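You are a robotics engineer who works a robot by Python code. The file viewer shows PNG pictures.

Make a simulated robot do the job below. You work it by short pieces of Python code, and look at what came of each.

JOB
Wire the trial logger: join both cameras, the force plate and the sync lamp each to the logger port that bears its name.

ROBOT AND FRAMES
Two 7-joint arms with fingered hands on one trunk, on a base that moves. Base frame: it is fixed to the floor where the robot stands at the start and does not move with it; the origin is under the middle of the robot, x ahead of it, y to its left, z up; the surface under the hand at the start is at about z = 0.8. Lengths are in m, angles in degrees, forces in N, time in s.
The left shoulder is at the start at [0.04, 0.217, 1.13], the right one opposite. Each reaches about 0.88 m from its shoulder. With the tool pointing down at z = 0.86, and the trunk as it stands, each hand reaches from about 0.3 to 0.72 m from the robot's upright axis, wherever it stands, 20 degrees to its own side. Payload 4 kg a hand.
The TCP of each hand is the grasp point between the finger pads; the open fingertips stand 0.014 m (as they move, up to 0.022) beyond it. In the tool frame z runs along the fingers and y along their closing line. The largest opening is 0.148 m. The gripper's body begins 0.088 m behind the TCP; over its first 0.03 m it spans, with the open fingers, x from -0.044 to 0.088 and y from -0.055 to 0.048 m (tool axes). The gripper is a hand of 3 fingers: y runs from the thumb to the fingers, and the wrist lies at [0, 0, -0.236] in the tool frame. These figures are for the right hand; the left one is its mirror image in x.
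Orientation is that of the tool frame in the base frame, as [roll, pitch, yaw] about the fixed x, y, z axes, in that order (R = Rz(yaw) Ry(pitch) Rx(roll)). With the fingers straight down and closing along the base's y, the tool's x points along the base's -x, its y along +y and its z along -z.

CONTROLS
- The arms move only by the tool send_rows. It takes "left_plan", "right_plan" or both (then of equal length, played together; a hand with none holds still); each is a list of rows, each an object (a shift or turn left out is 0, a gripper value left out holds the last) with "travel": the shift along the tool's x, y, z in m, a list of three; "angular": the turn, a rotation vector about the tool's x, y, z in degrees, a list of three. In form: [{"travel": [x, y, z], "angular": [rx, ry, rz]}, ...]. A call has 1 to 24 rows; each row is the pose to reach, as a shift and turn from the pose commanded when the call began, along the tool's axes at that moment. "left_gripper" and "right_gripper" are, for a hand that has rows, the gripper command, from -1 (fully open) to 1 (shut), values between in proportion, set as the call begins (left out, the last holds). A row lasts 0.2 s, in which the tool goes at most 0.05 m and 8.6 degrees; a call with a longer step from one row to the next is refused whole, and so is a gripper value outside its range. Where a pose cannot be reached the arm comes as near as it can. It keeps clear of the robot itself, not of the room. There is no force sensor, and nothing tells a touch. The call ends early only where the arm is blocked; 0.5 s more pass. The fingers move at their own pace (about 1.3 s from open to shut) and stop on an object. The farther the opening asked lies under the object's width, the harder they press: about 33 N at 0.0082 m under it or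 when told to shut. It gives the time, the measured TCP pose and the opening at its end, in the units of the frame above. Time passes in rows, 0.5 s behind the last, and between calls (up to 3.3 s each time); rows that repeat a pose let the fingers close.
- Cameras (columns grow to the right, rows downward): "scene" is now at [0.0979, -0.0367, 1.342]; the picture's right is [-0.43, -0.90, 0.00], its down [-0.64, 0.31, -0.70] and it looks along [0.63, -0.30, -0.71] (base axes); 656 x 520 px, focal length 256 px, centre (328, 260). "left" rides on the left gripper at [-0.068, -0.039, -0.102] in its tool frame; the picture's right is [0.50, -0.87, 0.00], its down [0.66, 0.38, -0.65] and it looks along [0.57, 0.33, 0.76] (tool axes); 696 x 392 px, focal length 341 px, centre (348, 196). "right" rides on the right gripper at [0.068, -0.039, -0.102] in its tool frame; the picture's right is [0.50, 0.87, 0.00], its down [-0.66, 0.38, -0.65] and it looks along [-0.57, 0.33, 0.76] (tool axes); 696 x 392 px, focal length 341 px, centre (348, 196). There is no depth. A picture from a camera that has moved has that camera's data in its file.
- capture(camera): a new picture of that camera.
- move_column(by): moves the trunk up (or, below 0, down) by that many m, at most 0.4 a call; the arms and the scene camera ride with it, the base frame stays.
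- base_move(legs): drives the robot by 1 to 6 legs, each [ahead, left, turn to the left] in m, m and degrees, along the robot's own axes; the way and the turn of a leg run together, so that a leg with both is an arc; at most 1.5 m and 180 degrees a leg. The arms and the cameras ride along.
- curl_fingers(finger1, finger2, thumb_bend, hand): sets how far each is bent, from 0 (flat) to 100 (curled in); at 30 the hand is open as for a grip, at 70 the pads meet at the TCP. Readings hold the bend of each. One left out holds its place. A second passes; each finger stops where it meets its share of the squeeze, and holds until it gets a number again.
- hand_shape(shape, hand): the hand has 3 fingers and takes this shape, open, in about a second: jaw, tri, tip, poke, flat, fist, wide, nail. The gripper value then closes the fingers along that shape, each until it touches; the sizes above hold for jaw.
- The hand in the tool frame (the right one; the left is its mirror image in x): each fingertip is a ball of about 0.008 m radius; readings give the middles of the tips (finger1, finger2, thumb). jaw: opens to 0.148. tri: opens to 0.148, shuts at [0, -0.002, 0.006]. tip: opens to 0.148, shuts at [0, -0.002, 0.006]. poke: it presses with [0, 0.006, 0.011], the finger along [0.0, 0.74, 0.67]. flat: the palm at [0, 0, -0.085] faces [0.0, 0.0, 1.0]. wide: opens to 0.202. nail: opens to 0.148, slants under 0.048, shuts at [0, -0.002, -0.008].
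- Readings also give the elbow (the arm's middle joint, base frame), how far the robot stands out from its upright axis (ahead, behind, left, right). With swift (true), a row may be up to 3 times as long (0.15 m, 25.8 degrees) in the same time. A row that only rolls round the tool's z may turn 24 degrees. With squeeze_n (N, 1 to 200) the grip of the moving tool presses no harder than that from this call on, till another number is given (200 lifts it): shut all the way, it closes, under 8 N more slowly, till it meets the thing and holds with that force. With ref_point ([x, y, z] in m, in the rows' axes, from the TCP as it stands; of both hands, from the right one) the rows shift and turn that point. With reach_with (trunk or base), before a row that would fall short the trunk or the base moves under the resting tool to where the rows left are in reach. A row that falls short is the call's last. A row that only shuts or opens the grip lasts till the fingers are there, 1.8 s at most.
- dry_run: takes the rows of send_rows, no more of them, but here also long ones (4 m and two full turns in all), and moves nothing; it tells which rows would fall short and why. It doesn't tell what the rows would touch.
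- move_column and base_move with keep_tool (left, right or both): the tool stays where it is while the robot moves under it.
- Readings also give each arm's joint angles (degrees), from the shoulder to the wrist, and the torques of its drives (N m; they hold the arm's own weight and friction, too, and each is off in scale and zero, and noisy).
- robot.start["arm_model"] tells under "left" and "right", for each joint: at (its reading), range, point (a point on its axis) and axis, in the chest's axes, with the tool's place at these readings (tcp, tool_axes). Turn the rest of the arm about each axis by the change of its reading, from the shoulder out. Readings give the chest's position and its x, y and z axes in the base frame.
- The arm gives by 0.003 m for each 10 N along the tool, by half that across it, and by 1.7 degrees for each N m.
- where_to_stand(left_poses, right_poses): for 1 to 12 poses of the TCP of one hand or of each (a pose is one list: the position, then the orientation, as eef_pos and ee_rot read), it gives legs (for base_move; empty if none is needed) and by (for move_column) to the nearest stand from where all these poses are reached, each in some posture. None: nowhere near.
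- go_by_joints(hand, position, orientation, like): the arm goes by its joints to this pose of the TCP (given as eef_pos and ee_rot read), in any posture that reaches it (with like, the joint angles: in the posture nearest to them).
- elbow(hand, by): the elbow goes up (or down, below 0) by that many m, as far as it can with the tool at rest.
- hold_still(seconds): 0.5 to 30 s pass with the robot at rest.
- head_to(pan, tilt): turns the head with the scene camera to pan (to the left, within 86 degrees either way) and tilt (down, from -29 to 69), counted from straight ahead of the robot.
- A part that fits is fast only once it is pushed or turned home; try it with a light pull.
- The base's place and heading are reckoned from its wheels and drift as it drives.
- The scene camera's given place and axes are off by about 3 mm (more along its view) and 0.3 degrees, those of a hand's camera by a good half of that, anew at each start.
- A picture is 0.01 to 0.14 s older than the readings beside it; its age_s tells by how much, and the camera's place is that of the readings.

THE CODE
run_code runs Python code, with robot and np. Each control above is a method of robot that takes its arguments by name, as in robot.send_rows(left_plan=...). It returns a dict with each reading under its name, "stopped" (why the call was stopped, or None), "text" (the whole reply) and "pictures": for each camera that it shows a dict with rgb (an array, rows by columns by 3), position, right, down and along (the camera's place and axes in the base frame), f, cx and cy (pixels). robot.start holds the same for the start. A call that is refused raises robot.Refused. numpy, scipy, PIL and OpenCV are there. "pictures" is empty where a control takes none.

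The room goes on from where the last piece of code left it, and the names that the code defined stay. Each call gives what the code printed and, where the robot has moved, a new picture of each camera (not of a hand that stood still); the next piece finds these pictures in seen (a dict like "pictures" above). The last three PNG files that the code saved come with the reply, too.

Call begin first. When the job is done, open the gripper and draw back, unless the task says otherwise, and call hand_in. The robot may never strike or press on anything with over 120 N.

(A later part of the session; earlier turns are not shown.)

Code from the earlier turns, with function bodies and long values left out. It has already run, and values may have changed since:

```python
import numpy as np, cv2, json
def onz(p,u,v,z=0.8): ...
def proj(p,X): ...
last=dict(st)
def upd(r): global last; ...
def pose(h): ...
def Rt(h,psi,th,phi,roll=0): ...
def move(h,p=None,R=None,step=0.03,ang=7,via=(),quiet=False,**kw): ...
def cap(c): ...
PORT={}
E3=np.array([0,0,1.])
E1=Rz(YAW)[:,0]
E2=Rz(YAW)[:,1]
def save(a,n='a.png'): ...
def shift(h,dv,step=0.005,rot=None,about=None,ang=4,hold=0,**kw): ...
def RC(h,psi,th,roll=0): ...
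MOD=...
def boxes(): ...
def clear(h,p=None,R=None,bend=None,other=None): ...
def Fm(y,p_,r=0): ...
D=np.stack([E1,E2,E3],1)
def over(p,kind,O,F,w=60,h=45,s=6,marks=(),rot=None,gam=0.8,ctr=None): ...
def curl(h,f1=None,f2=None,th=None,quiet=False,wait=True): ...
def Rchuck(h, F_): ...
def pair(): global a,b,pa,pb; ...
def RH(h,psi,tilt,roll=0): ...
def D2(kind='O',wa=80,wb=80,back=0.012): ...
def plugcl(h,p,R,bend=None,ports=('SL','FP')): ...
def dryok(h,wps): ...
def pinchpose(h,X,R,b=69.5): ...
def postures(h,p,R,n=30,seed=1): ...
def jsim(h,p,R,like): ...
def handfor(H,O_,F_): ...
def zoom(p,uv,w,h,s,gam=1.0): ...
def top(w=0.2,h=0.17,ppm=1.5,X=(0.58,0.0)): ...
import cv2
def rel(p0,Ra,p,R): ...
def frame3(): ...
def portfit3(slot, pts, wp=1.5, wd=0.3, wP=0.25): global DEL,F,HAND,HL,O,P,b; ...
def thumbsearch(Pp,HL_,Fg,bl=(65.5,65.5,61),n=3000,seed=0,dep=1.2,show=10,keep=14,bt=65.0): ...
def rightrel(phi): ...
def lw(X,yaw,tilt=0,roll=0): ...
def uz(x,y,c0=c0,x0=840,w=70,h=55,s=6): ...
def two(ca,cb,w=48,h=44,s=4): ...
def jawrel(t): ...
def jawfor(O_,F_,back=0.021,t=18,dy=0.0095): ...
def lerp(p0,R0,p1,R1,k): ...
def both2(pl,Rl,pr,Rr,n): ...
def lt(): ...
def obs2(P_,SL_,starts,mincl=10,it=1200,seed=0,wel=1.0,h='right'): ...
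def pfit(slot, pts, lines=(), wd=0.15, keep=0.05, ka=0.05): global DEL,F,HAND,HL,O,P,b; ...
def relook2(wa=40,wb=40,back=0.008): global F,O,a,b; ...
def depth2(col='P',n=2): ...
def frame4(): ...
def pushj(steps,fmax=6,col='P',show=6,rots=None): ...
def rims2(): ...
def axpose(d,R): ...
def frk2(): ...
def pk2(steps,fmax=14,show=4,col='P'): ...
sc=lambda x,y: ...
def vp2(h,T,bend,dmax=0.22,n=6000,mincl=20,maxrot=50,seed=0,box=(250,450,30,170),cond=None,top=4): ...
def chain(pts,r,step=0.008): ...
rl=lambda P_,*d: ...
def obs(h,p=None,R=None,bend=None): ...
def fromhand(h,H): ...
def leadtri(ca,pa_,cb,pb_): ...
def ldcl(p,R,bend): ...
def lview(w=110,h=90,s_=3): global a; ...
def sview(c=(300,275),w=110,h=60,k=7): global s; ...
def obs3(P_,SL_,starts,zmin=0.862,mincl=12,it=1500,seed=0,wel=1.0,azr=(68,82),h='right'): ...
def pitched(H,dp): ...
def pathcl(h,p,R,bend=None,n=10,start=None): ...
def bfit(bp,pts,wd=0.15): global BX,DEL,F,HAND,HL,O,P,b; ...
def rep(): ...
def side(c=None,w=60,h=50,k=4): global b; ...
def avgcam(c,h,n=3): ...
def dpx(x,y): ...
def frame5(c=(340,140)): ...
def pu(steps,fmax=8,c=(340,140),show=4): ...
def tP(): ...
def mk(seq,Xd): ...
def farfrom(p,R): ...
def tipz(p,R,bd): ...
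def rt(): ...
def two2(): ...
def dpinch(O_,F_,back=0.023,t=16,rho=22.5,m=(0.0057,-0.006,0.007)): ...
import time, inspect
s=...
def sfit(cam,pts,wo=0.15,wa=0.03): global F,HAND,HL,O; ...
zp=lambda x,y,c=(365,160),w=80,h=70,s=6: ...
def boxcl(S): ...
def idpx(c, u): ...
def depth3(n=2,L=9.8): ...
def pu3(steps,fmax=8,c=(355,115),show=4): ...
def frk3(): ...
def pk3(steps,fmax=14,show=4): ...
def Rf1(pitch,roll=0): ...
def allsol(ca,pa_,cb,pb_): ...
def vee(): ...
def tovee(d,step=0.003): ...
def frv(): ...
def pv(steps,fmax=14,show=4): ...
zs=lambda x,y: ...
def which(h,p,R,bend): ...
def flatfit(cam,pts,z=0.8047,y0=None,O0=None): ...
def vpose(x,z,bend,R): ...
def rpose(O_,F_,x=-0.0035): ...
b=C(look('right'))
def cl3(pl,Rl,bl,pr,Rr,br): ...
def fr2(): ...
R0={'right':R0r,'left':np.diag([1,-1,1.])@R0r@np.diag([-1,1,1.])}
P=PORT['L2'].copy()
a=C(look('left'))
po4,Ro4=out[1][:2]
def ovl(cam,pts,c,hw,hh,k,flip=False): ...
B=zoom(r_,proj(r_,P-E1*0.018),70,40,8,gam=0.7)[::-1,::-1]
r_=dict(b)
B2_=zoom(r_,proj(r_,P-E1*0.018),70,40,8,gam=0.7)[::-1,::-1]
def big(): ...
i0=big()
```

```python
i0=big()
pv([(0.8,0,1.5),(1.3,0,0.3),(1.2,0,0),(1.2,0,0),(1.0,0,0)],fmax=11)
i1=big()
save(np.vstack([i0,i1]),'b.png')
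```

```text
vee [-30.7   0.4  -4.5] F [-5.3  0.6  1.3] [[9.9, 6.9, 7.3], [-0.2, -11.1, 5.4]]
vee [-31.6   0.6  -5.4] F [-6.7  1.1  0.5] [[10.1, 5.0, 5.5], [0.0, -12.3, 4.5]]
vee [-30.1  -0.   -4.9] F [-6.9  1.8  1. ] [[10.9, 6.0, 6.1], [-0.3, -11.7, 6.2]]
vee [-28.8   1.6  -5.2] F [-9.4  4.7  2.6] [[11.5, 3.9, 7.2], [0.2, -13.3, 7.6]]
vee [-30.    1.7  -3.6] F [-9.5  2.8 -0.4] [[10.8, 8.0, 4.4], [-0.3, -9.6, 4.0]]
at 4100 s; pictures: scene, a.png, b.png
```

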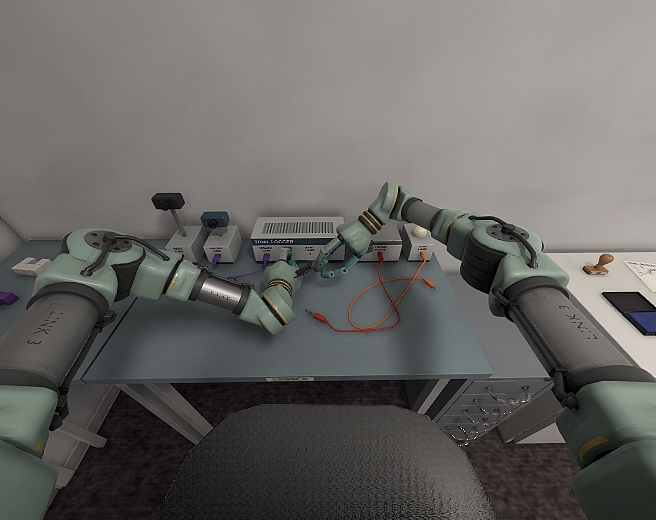

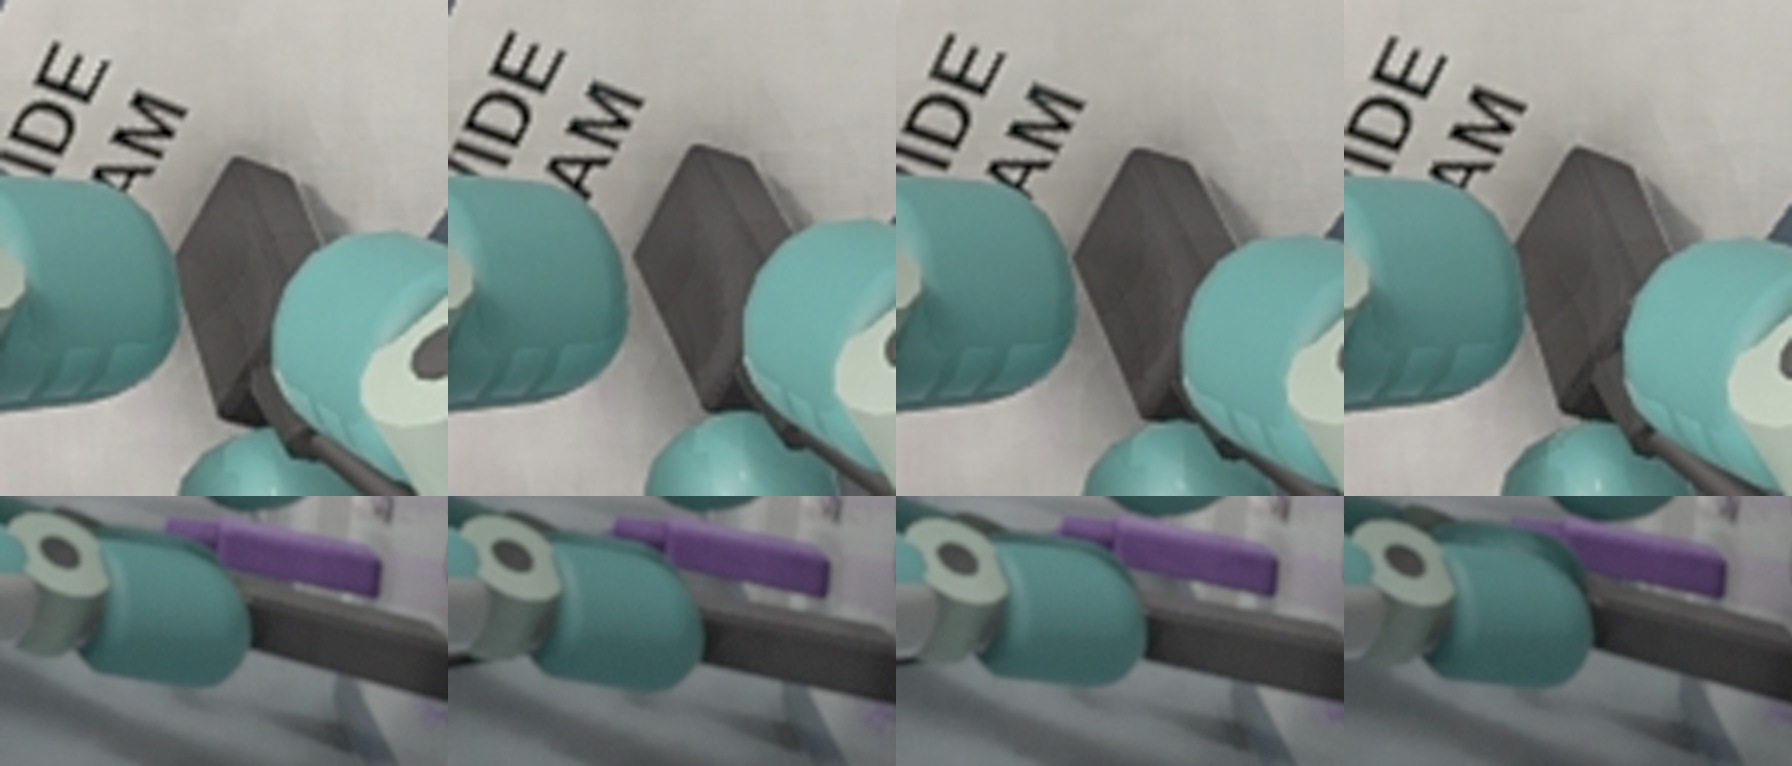

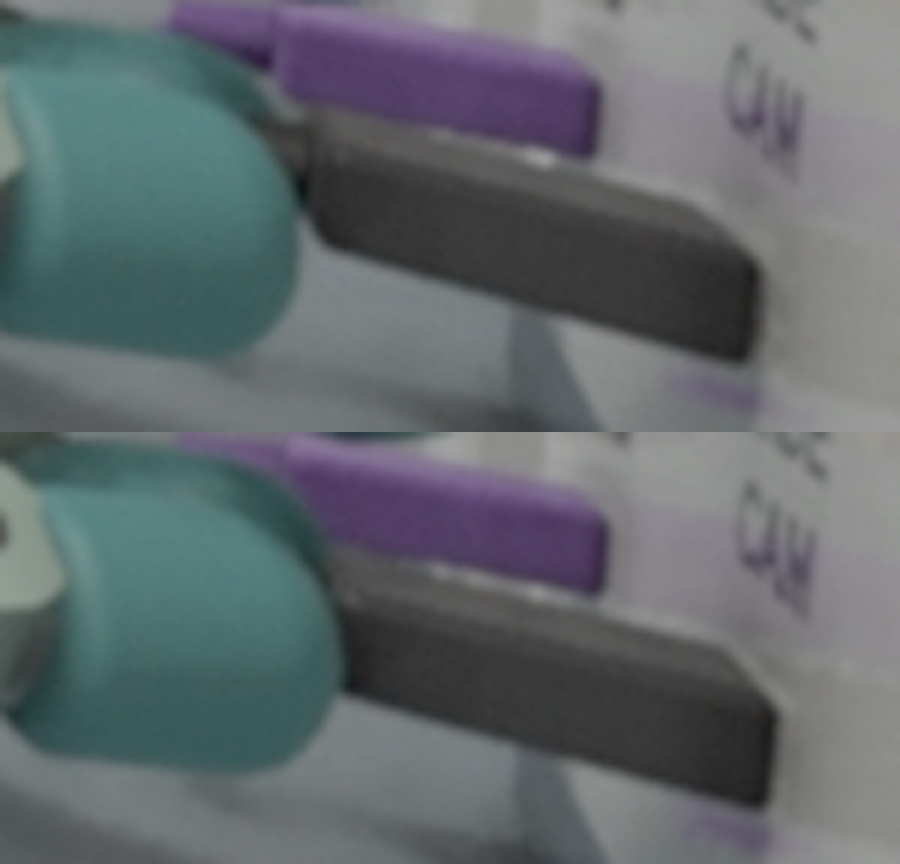

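```python
shift('left',-E1*0.008,step=0.002,hold=1)
curl('left',54,64,64)
shift('left',-E1*0.015+E3*0.004,step=0.004,hold=1)
i0=big()
shift('left',-E1*0.02+E3*0.04,step=0.008,hold=1)
i1=big()
save(np.vstack([i0,i1]),'b.png')
print(pose('left'),pose('right'))
```

```text
bend [54.0, 64.0, 64.0] tips [[-32.2, 17.9, 6.0], [15.3, 9.3, 6.5], [0.4, -19.3, 6.3]]
(array([ 0.6136, -0.1732,  0.8905]), array([[-0.2115,  0.2205,  0.9522],
       [ 0.5208,  0.8498, -0.0811],
       [-0.8271,  0.4787, -0.2945]])) (array([ 0.5785, -0.2723,  0.8862]), array([[-0.1439, -0.956 , -0.2556],
       [-0.6601, -0.0997,  0.7446],
       [-0.7373,  0.2759, -0.6167]]))
at 4106 s; pictures: scene, left, b.png
```

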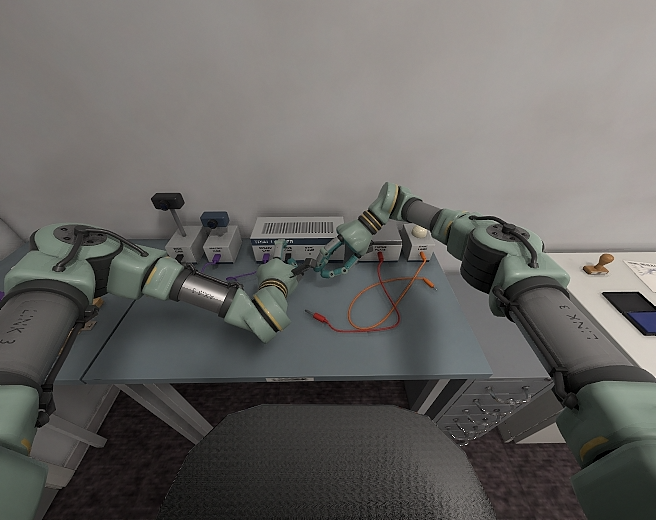

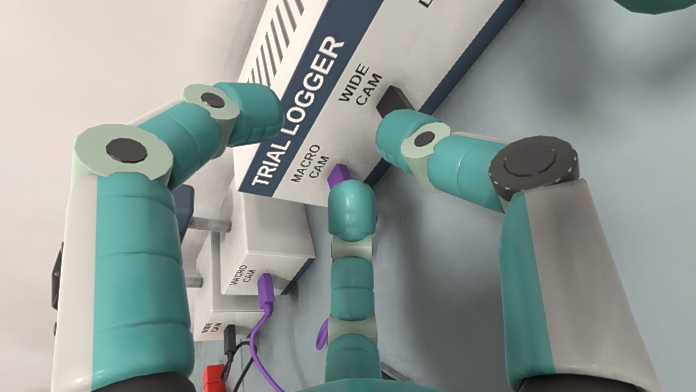

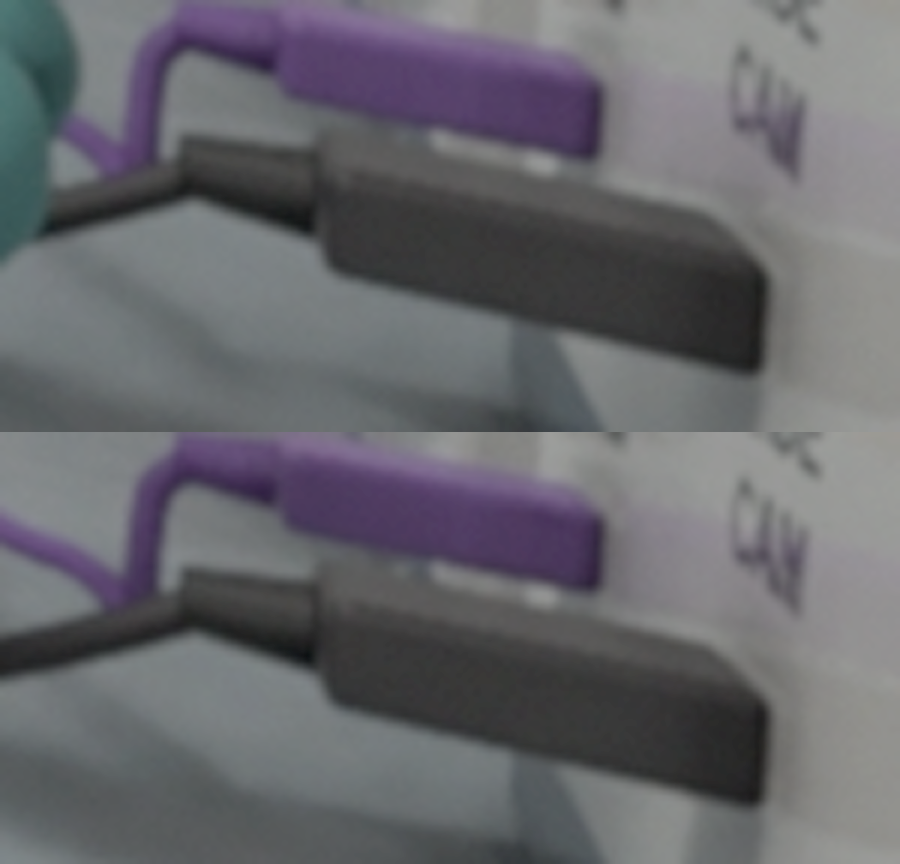

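```python
shift('left',-E1*0.04+E3*0.09+E2*0.08,step=0.02)
shift('right',E3*0.05-E2*0.03-E1*0.02,step=0.015)
shift('right',E3*0.07-E1*0.03,step=0.02)
print({k:v for k,v in last.items() if k not in('text','pictures')})
```

```text
{'stopped': None, 'time': 4111.0, 'left_eef_pos': [0.5807, -0.0919, 0.9825], 'left_ee_rot': [121.6, 55.8, 112.0], 'left_grip_width': 0.0345, 'left_shape': 'fingers', 'left_bend': [54.0, 64.0, 64.0], 'left_fingertips': [[-0.0322, 0.0179, 0.006], [0.0153, 0.0093, 0.0065], [0.0004, -0.0193, 0.0063]], 'left_joint angles': [100.9, 43.3, -119.6, 137.1, 40.5, -107.2, -154.7], 'left_joint torques': [13.67, -0.99, 4.78, 0.64, -0.93, -0.52, 0.1], 'left_elbow': [0.364, 0.1864, 1.1571], 'right_eef_pos': [0.5262, -0.2971, 1.0057], 'right_ee_rot': [155.9, 47.5, -102.3], 'right_grip_width': 0.0057, 'right_shape': 'fingers', 'right_bend': [68.0, 68.0, 68.0], 'right_fingertips': [[0.011, 0.006, 0.0061], [-0.0106, 0.0063, 0.0057], [0.0, -0.0124, 0.0058]], 'right_joint angles': [95.1, 26.2, -93.2, 68.8, -62.2, 91.3, 5.0], 'right_joint torques': [26.16, -0.14, 7.29, -0.18, 0.58, 0.19, -0.03], 'right_elbow': [0.3383, -0.6128, 1.1477], 'trunk travel left (down, up)': [-0.295, 0.211], 'robot x, y, heading': [-0.0041, -0.2273, -5.6], 'stands out': [0.665, 0.276, 0.524, 0.42], 'chest position': [0.0053, -0.2265, 1.1178], 'chest axes': [[0.9946, -0.1035, -0.0049], [0.1035, 0.9946, -0.0004], [0.005, -0.0001, 1.0]], 'head pan, tilt': [0.1, 41.9], 'arm_model': {'left': {'at': [125.95, 18.63, -94.4, 87.74, -98.27, 121.87, -61.64], 'range': [[-66.0, 170.0], [-23.0, 147.0], [-147.0, 147.0], [2.0, 144.0], [-164.0, 164.0], [-164.0, 164.0], [-172.0, 172.0]], 'point': [[0.036, 0.1477, 0.0008], [0.036, 0.2178, 0.0007], [0.1198, 0.2529, 0.0619], [0.3245, 0.3063, 0.2086], [0.3767, 0.2343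, 0.2385], [0.4395, 0.0584, 0.2666], [0.4398, 0.0583, 0.2116]], 'axis': [[0.0, -1.0, 0.0011], [-0.59, 0.0009, 0.8074], [-0.7651, -0.3202, -0.5587], [0.5685, 0.0717, -0.8196], [-0.3324, 0.9313, -0.1491], [0.4078, 0.763, 0.5016], [-0.0061, 0.0014, 1.0]], 'slides': [False, False, False, False, False, False, False], 'tcp': [0.4409, 0.0581, 0.031], 'tool_axes': [[-1.0, -0.0007, -0.0061], [-0.0007, 1.0, -0.0014], [0.0061, -0.0014, -1.0]]}, 'right': {'at': [-2.3, 142.7, 11.64, 105.52, -67.6, 98.75, 78.41], 'range': [[-66.0, 170.0], [-23.0, 147.0], [-147.0, 147.0], [2.0, 144.0], [-164.0, 164.0], [-164.0, 164.0], [-172.0, 172.0]], 'point': [[0.036, -0.1452, 0.0011], [0.036, -0.2153, 0.0012], [0.0392, -0.2816, 0.0884], [0.0762, -0.4315, 0.2944], [0.1684, -0.4196, 0.3066], [0.3459, -0.3598, 0.282], [0.3463, -0.3598, 0.227]], 'axis': [[0.0, -1.0, 0.0011], [-0.9993, 0.0, 0.0366], [0.0291, -0.6051, 0.7956], [-0.1799, 0.7798, 0.5996], [0.9396, 0.3166, -0.1299], [0.1775, 0.8481, -0.4993], [0.0067, -0.0003, -1.0]], 'slides': [False, False, False, False, False, False, False], 'tcp': [0.3475, -0.3598, 0.0463], 'tool_axes': [[-1.0, 0.0002, -0.0067], [0.0002, 1.0, -0.0004], [0.0067, -0.0003, -1.0]]}}, "left joints allow a turn about the tool's z of": [40.0, -350.0], 'left hand out of reach, approached as far as the arm can': 'row 1', "right joints allow a turn about the tool's z of": [190.0, -180.0], 'right hand out of reach, approached as far as the arm can': 'row 1 (row 1: joint 7 at its end (1 is at the shoulder); short by 0.006 m and 0.0 degrees)'}
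at 4111 s; pictures: scene, right, left
```

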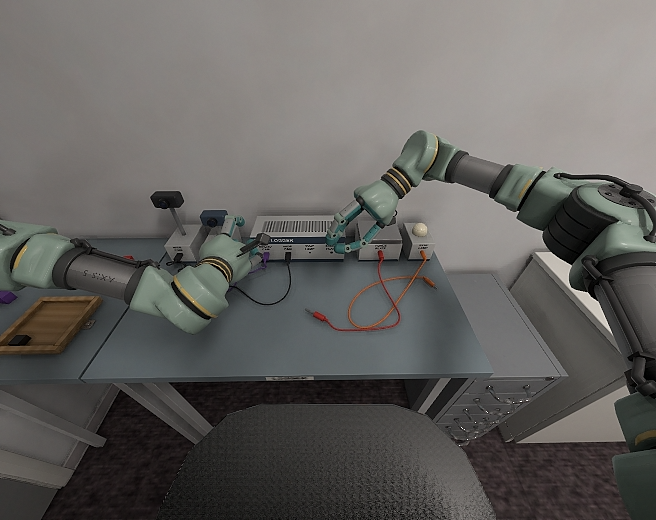

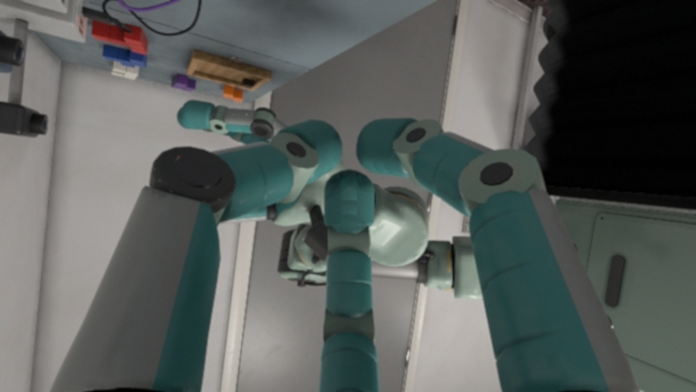

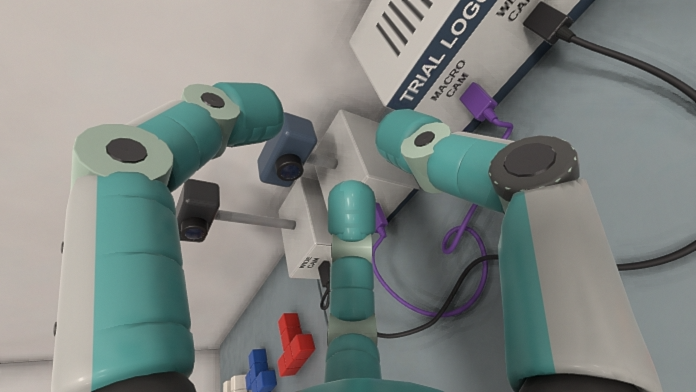

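```python
im=sview((375,292),80,52,10)
save(im,'a.png')
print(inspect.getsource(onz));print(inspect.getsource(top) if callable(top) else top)
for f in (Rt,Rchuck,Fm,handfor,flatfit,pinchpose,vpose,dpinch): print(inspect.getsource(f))
print(PORT)
```

```text
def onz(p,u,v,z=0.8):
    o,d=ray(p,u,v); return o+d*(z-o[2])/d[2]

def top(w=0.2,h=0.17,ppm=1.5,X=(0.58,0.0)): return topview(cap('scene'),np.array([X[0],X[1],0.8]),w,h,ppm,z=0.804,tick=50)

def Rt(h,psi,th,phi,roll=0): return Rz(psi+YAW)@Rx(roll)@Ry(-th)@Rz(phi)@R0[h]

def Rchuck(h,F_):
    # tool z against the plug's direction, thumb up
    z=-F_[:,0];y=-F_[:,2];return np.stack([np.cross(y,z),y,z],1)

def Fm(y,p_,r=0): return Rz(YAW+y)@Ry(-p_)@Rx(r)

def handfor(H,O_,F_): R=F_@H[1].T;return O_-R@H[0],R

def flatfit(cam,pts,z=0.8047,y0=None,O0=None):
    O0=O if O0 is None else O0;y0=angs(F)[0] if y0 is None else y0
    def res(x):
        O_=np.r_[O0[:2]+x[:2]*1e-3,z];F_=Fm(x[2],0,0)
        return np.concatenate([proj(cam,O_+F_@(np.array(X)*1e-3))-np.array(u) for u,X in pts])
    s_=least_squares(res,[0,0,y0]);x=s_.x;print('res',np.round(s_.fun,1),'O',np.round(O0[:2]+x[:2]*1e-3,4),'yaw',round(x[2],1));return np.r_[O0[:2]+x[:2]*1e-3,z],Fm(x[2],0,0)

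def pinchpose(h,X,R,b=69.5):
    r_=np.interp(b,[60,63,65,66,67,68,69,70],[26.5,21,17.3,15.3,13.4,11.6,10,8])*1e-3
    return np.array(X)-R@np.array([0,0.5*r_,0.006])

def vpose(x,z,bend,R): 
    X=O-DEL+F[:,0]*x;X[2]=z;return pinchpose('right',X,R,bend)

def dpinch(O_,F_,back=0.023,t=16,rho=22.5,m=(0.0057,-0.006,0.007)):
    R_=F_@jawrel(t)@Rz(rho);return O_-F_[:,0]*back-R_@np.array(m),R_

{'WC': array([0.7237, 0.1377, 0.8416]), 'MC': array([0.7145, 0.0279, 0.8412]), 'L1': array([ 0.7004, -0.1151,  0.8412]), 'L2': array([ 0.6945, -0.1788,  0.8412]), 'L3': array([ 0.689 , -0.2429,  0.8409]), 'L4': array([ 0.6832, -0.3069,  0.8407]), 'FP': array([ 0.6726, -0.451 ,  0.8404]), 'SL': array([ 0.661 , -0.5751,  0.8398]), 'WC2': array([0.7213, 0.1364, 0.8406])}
at 4111 s; pictures: a.png
```

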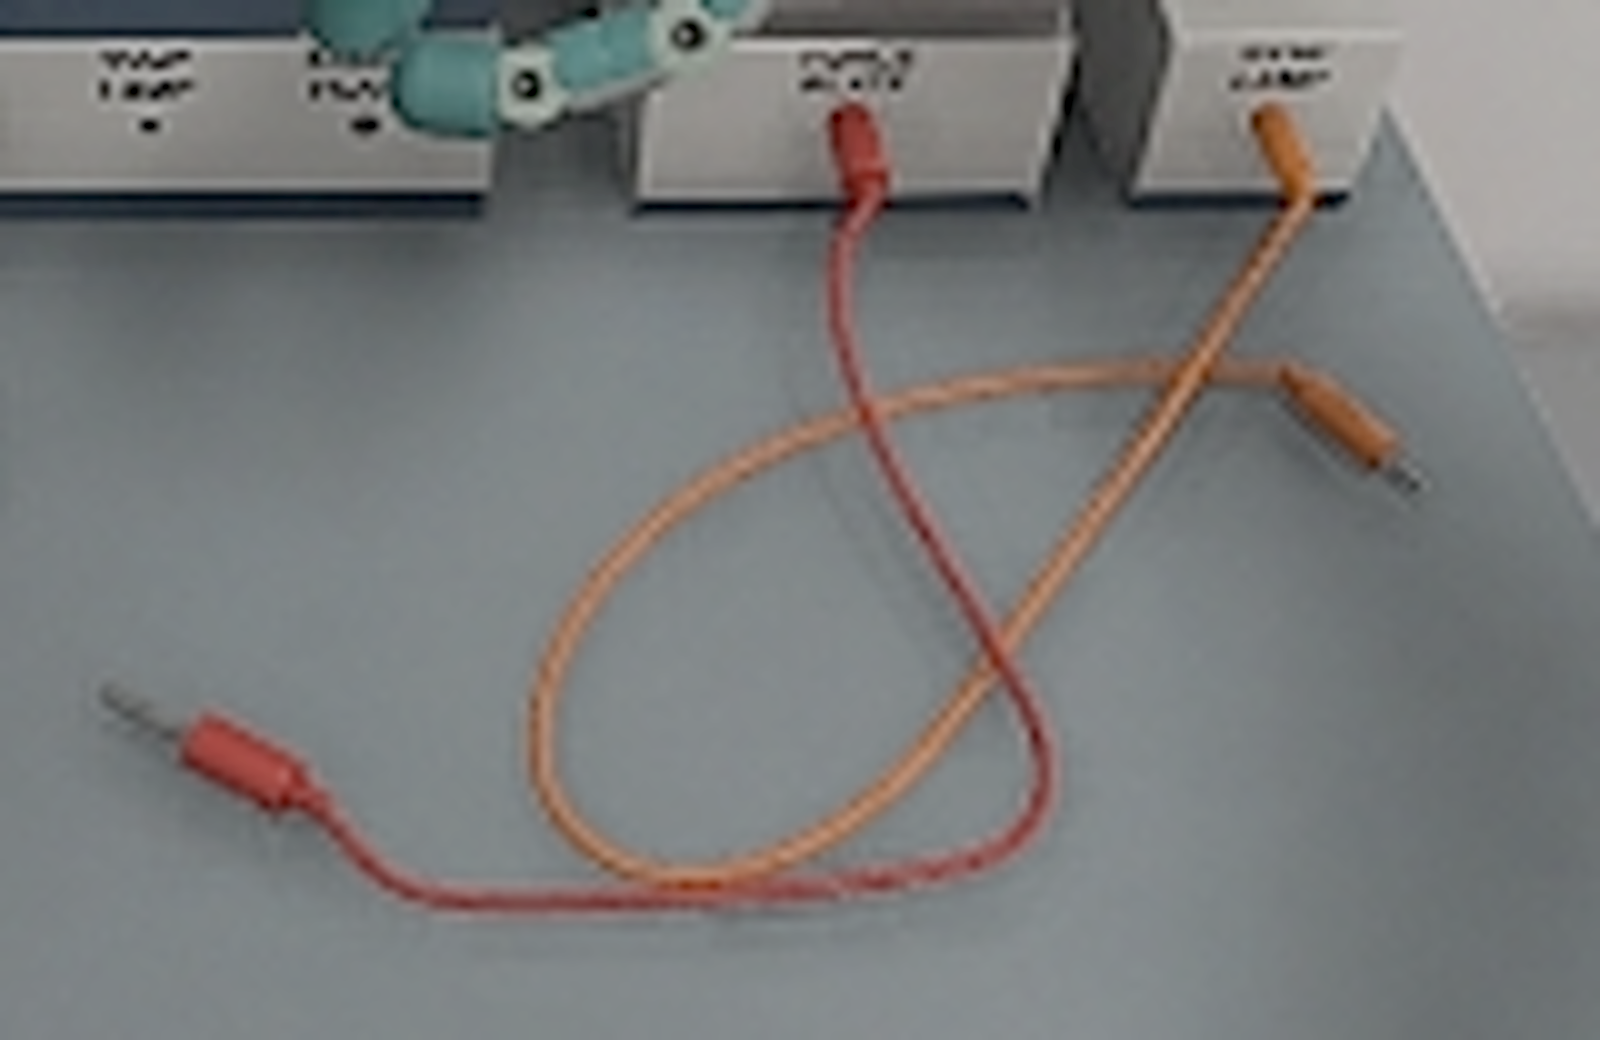

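```python
def z2s(u,v): return (375-80+u/10.,292-52+v/10.)
ol=[(1300,205,.835),(1200,370,.812),(1100,510,.804),(1000,660,.803),(900,780,.803),(800,855,.803),(700,882,.803),(600,855,.803),(540,760,.803),(560,640,.803),(650,520,.803),(760,455,.803),(870,410,.803),(1000,382,.803),(1150,370,.803),(1285,375,.806),(1385,455,.806),(1418,488,.806)]
OL=np.array([onz(s,*z2s(u,v),z) for u,v,z in ol]);print(np.round(OL,3));print('len',np.linalg.norm(np.diff(OL[:-2],axis=0),axis=1).sum())
rl_=[(865,205,.835),(835,290,.826),(870,410,.815),(1000,660,.808),(1045,770,.803),(990,855,.803),(700,895,.803),(430,900,.803),(320,800,.807),(190,735,.808),(105,690,.808)]
RL=np.array([onz(s,*z2s(u,v),z) for u,v,z in rl_]);print(np.round(RL,3));print('len',np.linalg.norm(np.diff(RL[:-2],axis=0),axis=1).sum())
save(top(0.26,0.19,2.4,(0.54,-0.38)),'a.png')
for h in('left','right'):print(h,R0[h])
```

```text
[[ 0.628 -0.574  0.835]
 [ 0.588 -0.535  0.812]
 [ 0.546 -0.493  0.804]
 [ 0.5   -0.452  0.803]
 [ 0.467 -0.416  0.803]
 [ 0.448 -0.386  0.803]
 [ 0.443 -0.361  0.803]
 [ 0.453 -0.338  0.803]
 [ 0.482 -0.328  0.803]
 [ 0.518 -0.34   0.803]
 [ 0.556 -0.371  0.803]
 [ 0.576 -0.406  0.803]
 [ 0.59  -0.441  0.803]
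 [ 0.597 -0.481  0.803]
 [ 0.597 -0.525  0.803]
 [ 0.589 -0.562  0.806]
 [ 0.556 -0.578  0.806]
 [ 0.544 -0.582  0.806]]
len 0.6347978763595575
[[ 0.641 -0.448  0.835]
 [ 0.616 -0.434  0.826]
 [ 0.579 -0.436  0.815]
 [ 0.497 -0.45   0.808]
 [ 0.466 -0.453  0.803]
 [ 0.443 -0.432  0.803]
 [ 0.44  -0.36   0.803]
 [ 0.445 -0.296  0.803]
 [ 0.473 -0.272  0.807]
 [ 0.495 -0.242  0.808]
 [ 0.51  -0.221  0.808]]
len 0.387549057585376
left [[-0.866 -0.5    0.   ]
 [-0.5    0.866  0.   ]
 [-0.     0.    -1.   ]]
right [[ 0.866 -0.5    0.   ]
 [-0.5   -0.866 -0.   ]
 [ 0.     0.    -1.   ]]
at 4111 s; pictures: a.png
```

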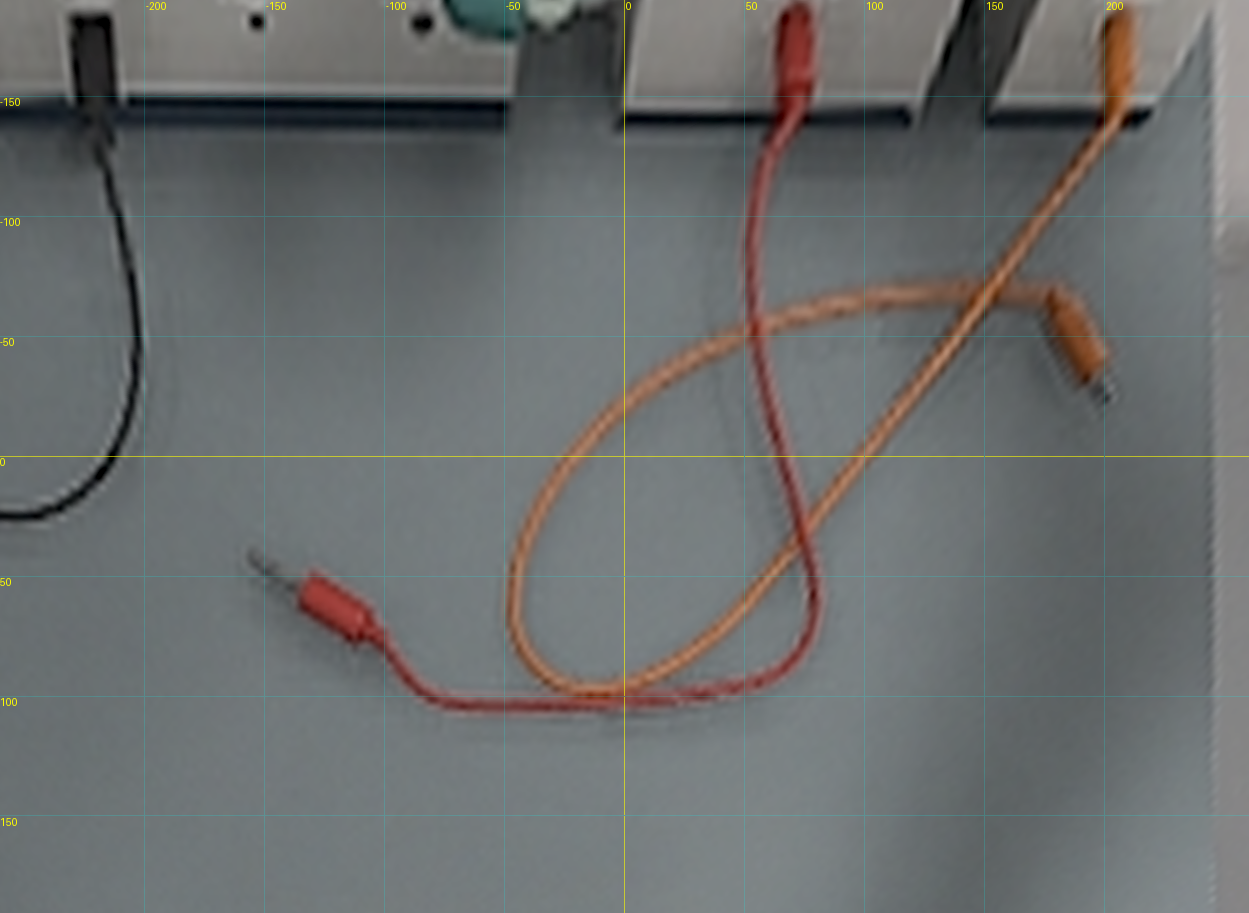

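```python
print(MOD)
print(np.round(RC('left',0,40).T@D,2)); print(np.round(RH('left',0,40).T@D,2))
```

```text
{'R': {'L': 0.03, 'rp': 0.00315, 'rb': 0.0075, 'B': 0.028}, 'O': {'L': 0.0145, 'rp': 0.00175, 'rb': 0.0055, 'B': 0.028}, 'U': {'L': 0.009, 'B': 0.028}}
[[-0.   -1.   -0.  ]
 [-0.77  0.   -0.64]
 [ 0.64  0.   -0.77]]
[[ 0.   -1.    0.  ]
 [-0.64 -0.   -0.77]
 [ 0.77  0.   -0.64]]
at 4111 s; pictures: none, as the robot has not moved
```

```python
P_L2=P.copy();dP_fit=P-PORT['L2']
r=upd(robot.base_move(legs=[[0,-0.128,0]]));print(r.get('stopped'),last['robot x, y, heading'])
s=cap('scene')
c0=proj(s,PORT['L4']);print(c0)
im=zoom(s,(int(c0[0])+10,int(c0[1])),90,30,10,gam=0.8).copy()
for n in('L1','L2','L3','L4','FP','SL'):
    u=(proj(s,PORT[n])-[int(c0[0])+10-90,int(c0[1])-30])*10-.5
    cv2.drawMarker(im,(int(u[0]),int(u[1])),(0,255,0),cv2.MARKER_CROSS,14,1)
save(im,'a.png')
```

```text
None [-0.018, -0.3538, -5.8]
[288.6564 252.6545]
at 4113 s; pictures: scene, right, left, a.png
```

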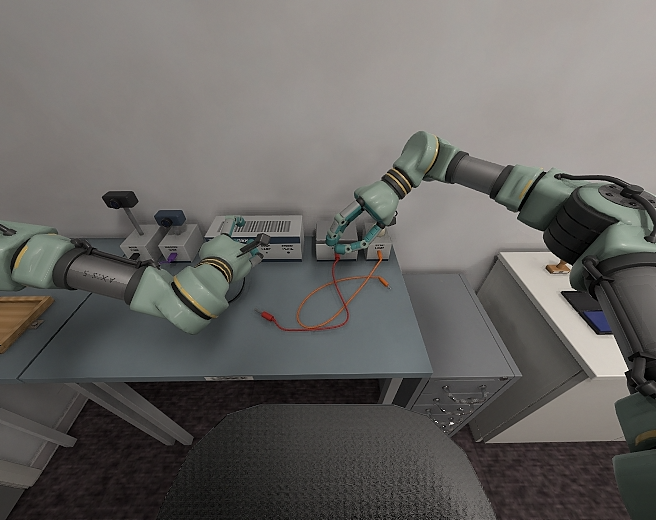

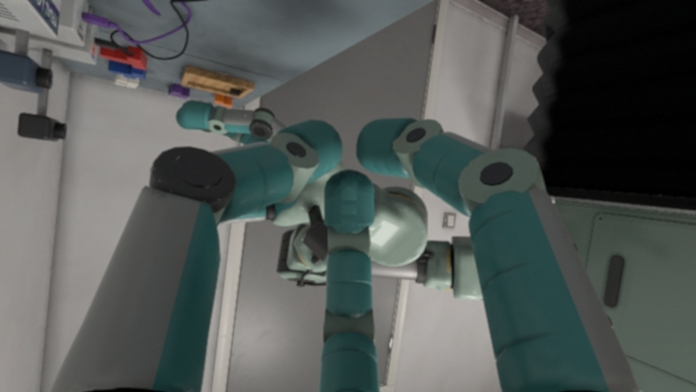

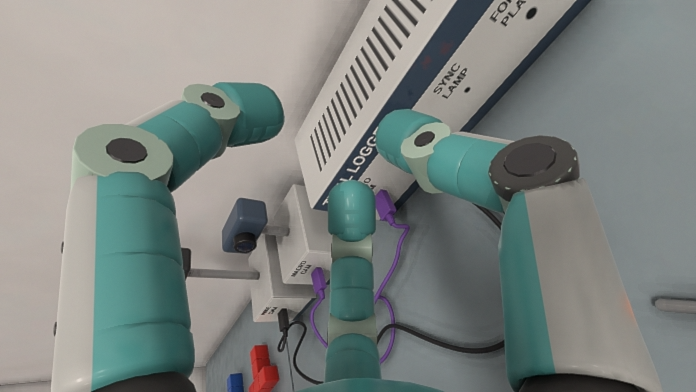

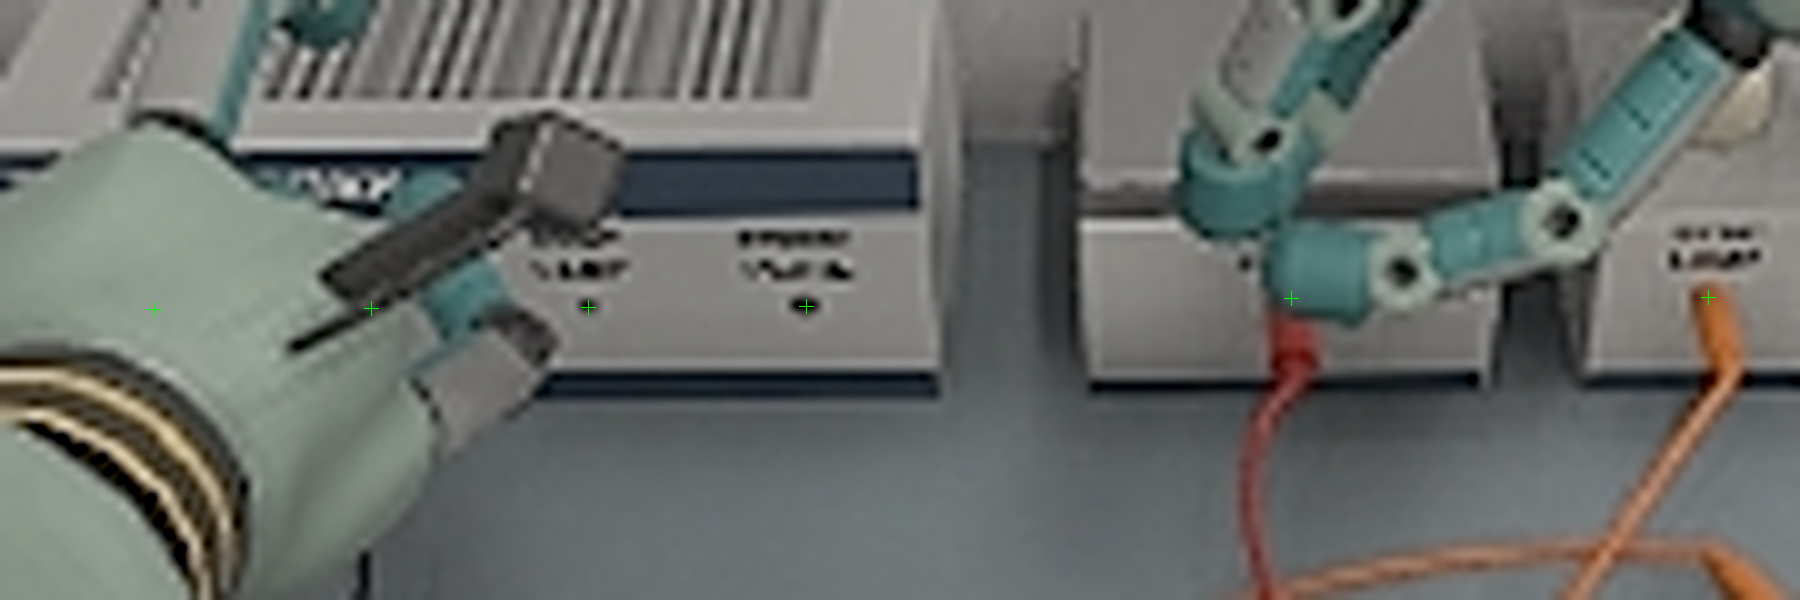

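```python
BXS=boxes()
P=PORT['L4']+dP_fit
im=sview((270,318),28,18,24);save(im,'a.png')
Og=np.array([0.495,-0.242,0.8085]);Fg=Fm(59,0)
for psi,X in((59,Og-Fg[:,0]*0.02),(30,Og-Fg[:,0]*0.02),(0,P-E1*0.055)):
    R_=RH('left',psi,42);p_=pinchpose('left',X,R_,65)
    print(psi,np.round(p_,3),clear('left',p_,R_,(65,65,65)))
    for q_,m_,e_ in postures('left',p_,R_): print('   ',np.round(q_),round(m_),np.round(e_,2))
print(last['left_joint angles'])
```

```text
59 [ 0.484 -0.257  0.819] {'desk': -4, 'L1': 177, 'other': 63}
    [  94.    6. -124.  105.  116. -129.   28.] 23 [ 0.41 -0.17  1.13]
    [ 22. -19. -24. 105.  58. 146.  -6.] 4 [ 0.18 -0.29  0.81]
    [  22.  -19.  -24.  105.   -4. -146.  -69.] 4 [ 0.18 -0.29  0.81]
    [ 100.    1. -131.  105. -144.  116.  126.] 16 [ 0.41 -0.19  1.16]
30 [ 0.484 -0.258  0.819] {'desk': -4, 'L1': 178, 'other': 137}
    [  90.   17. -121.  123.   91. -131.   12.] 21 [ 0.41 -0.1   1.1 ]
    [ 103.    6. -137.  123. -164.  108.  124.] 0 [ 0.41 -0.16  1.18]
    [ 16.  -7. -28. 123.  87. 137. -16.] 16 [ 0.17 -0.21  0.78]
    [  16.   -7.  -29.  123.   12. -138.  -91.] 16 [ 0.17 -0.21  0.78]
0 [ 0.623 -0.304  0.855] {'desk': 32, 'L1': 34, 'other': 75}
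    [ 103.   21. -130.  106. -164.   70.   95.] 0 [ 0.4  -0.07  1.18]
    [ 67.  29. -78. 106.  55. -99. -74.] 38 [ 0.37 -0.02  0.99]
    [ 36.   5. -26. 106. 141. 114. -11.] 23 [ 0.28 -0.15  0.84]
    [  50.   22.  -52.  106.   49. -110.  -90.] 38 [ 0.33 -0.06  0.91]
[100.8, 43.3, -119.6, 137.1, 40.5, -107.3, -154.7]
at 4113 s; pictures: a.png
```

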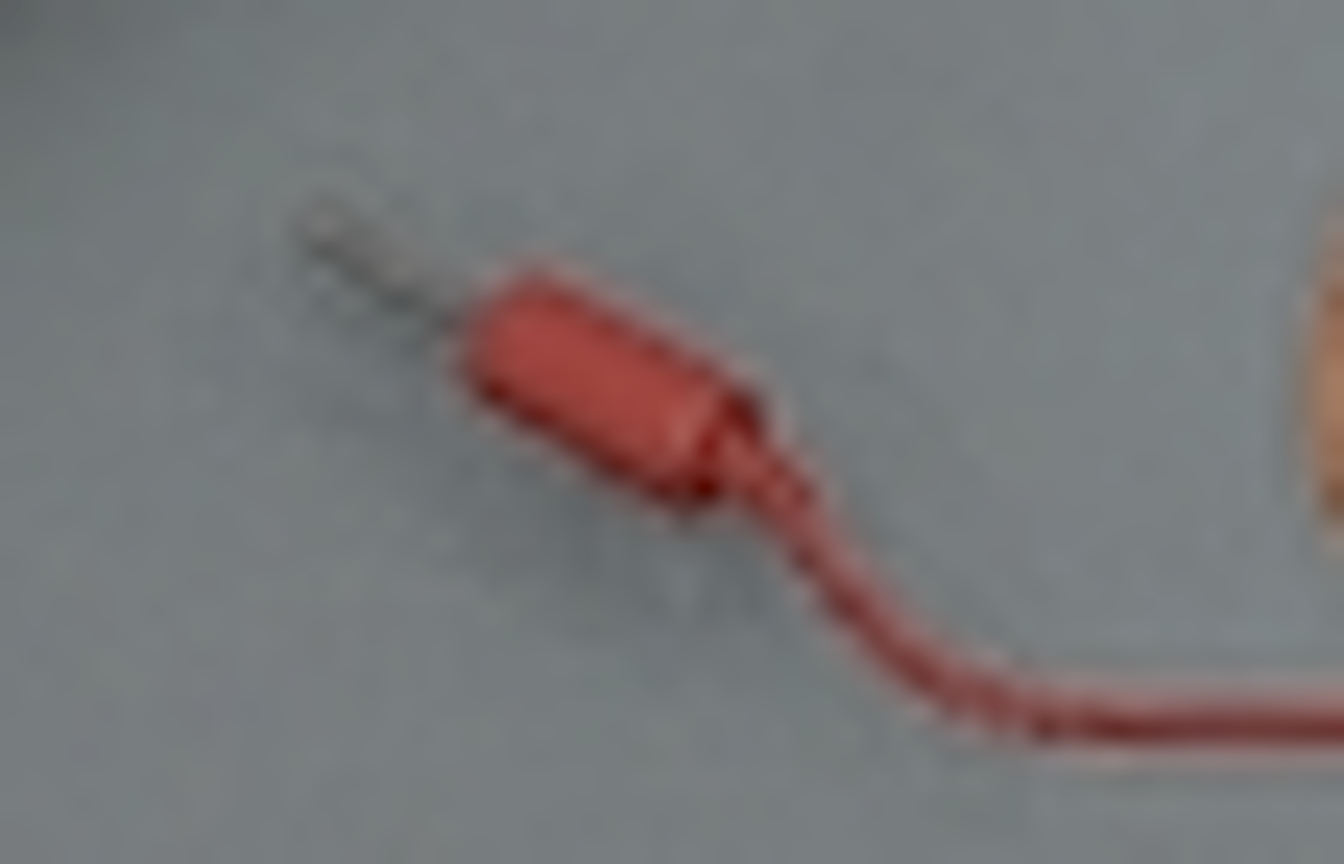

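```python
dPo=P-P_L2
po5=po4+dPo;Ro5=Ro4
m5=po5+E3*0.05-E2*0.03-E1*0.02
print(pathcl('right',m5,Ro5),clear('right',po5,Ro5),plugcl('right',po5,Ro5))
if dryok('right',[(m5,Ro5)]): move('right',m5,Ro5,step=0.02)
R_=RH('left',25,42);p_=pinchpose('left',Og-Fg[:,0]*0.02+E3*0.12,R_,65)
q_,c_=jsim('left',p_,R_,[90,17,-121,123,80,-131,0])
print(pathcl('left',p_,R_))
print(robot.dry_run(left_plan=[rel(*pose('left'),p_,R_)])['text'])
```

```text
{'desk': 107, 'bulb': 56, 'other': 103} {'desk': 57, 'SL': 17, 'other': 133} 0.029187220129580888
right at [ 0.5456 -0.4286  0.9349] err mm [-0.3 -0.7  2.3] deg [-0.1 -0.  -0.2] q [88.6, 20.5, -95.2, 54.8, -64.2, 94.8, -6.7]
target q [ 109.   19. -117.  132.  100. -123.    2.] 0.0 min clear {'desk': 108, 'L1': 134, 'other': 115} elbow z 1.157
{'desk': 108, 'L1': 129, 'other': 115}
every row is in reach
left fingertips at the last pose, as now bent (base frame): [[0.466, -0.23, 0.922], [0.487, -0.274, 0.928], [0.5, -0.253, 0.949]]
at 4114 s; pictures: scene, right
```

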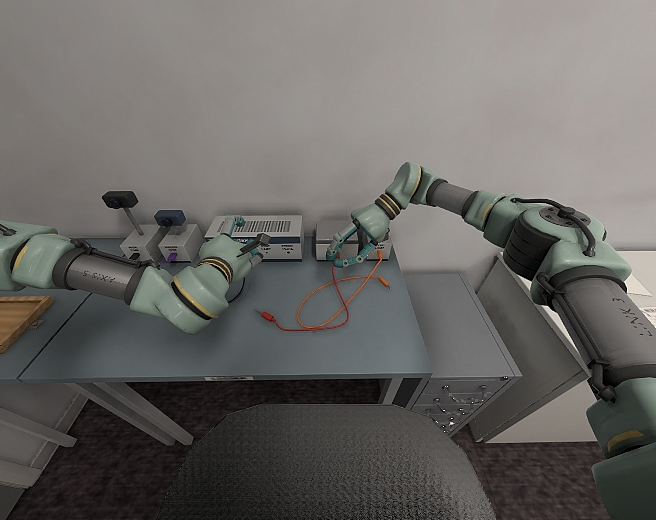

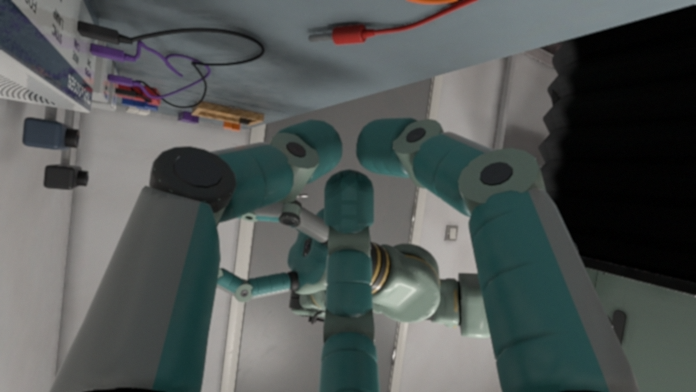

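```python
move('left',p_,R_,step=0.03,ang=7)
curl('left',55,55,50)
R_=RH('left',59,42);p_=pinchpose('left',Og-Fg[:,0]*0.021+E3*0.05,R_,65)
print(pathcl('left',p_,R_))
if dryok('left',[(p_,R_)]): move('left',p_,R_,step=0.02,ang=6)
print(last['left_elbow'])
```

```text
left at [ 0.4835 -0.2584  0.9387] err mm [-1.  -0.7 -0.2] deg [0.1 0.  0.1] q [106.5, 20.9, -113.1, 133.4, 104.1, -129.8, 5.0]
bend [55.0, 55.0, 50.0] tips [[-30.8, 18.4, 6.5], [30.9, 18.7, 5.9], [0.5, -44.6, 5.8]]
{'desk': 39, 'L1': 168, 'other': 85}
left at [ 0.4835 -0.2575  0.8697] err mm [0.1 0.4 0.8] deg [ 0.1  0.  -0.2] q [104.2, 5.1, -124.5, 109.7, 121.2, -124.7, 26.3]
[0.4052, -0.1719, 1.1913]
at 4123 s; pictures: scene, left
```

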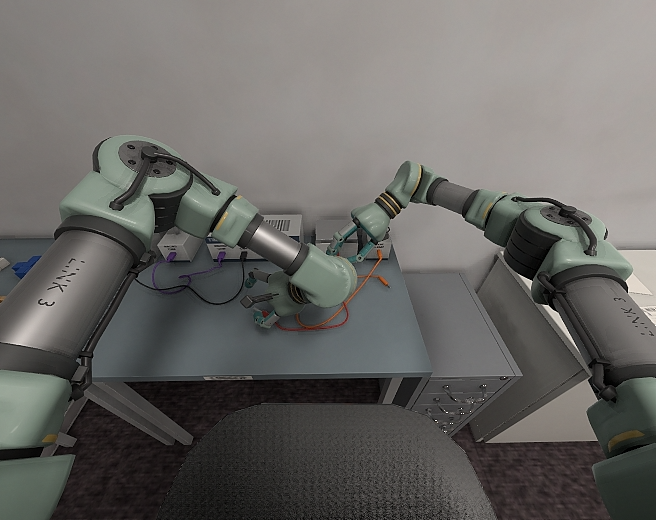

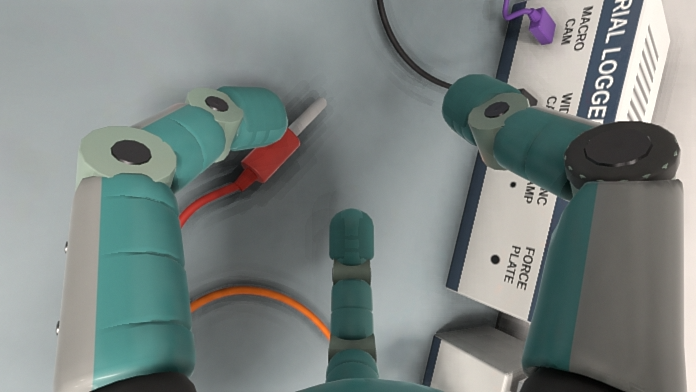

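```python
shift('left',-E3*0.027,step=0.01,hold=1)
pair()
O=Og.copy();F=Fg.copy()
A=over(a,'R',O,F,w=80,h=60,s=6,rot=False);print(proj(a,O-F[:,0]*0.004))
D2('R',wa=80,wb=48,back=0.004)
```

```text
[322.2346 138.4721]
at 4125 s; pictures: scene, left, a.png
```

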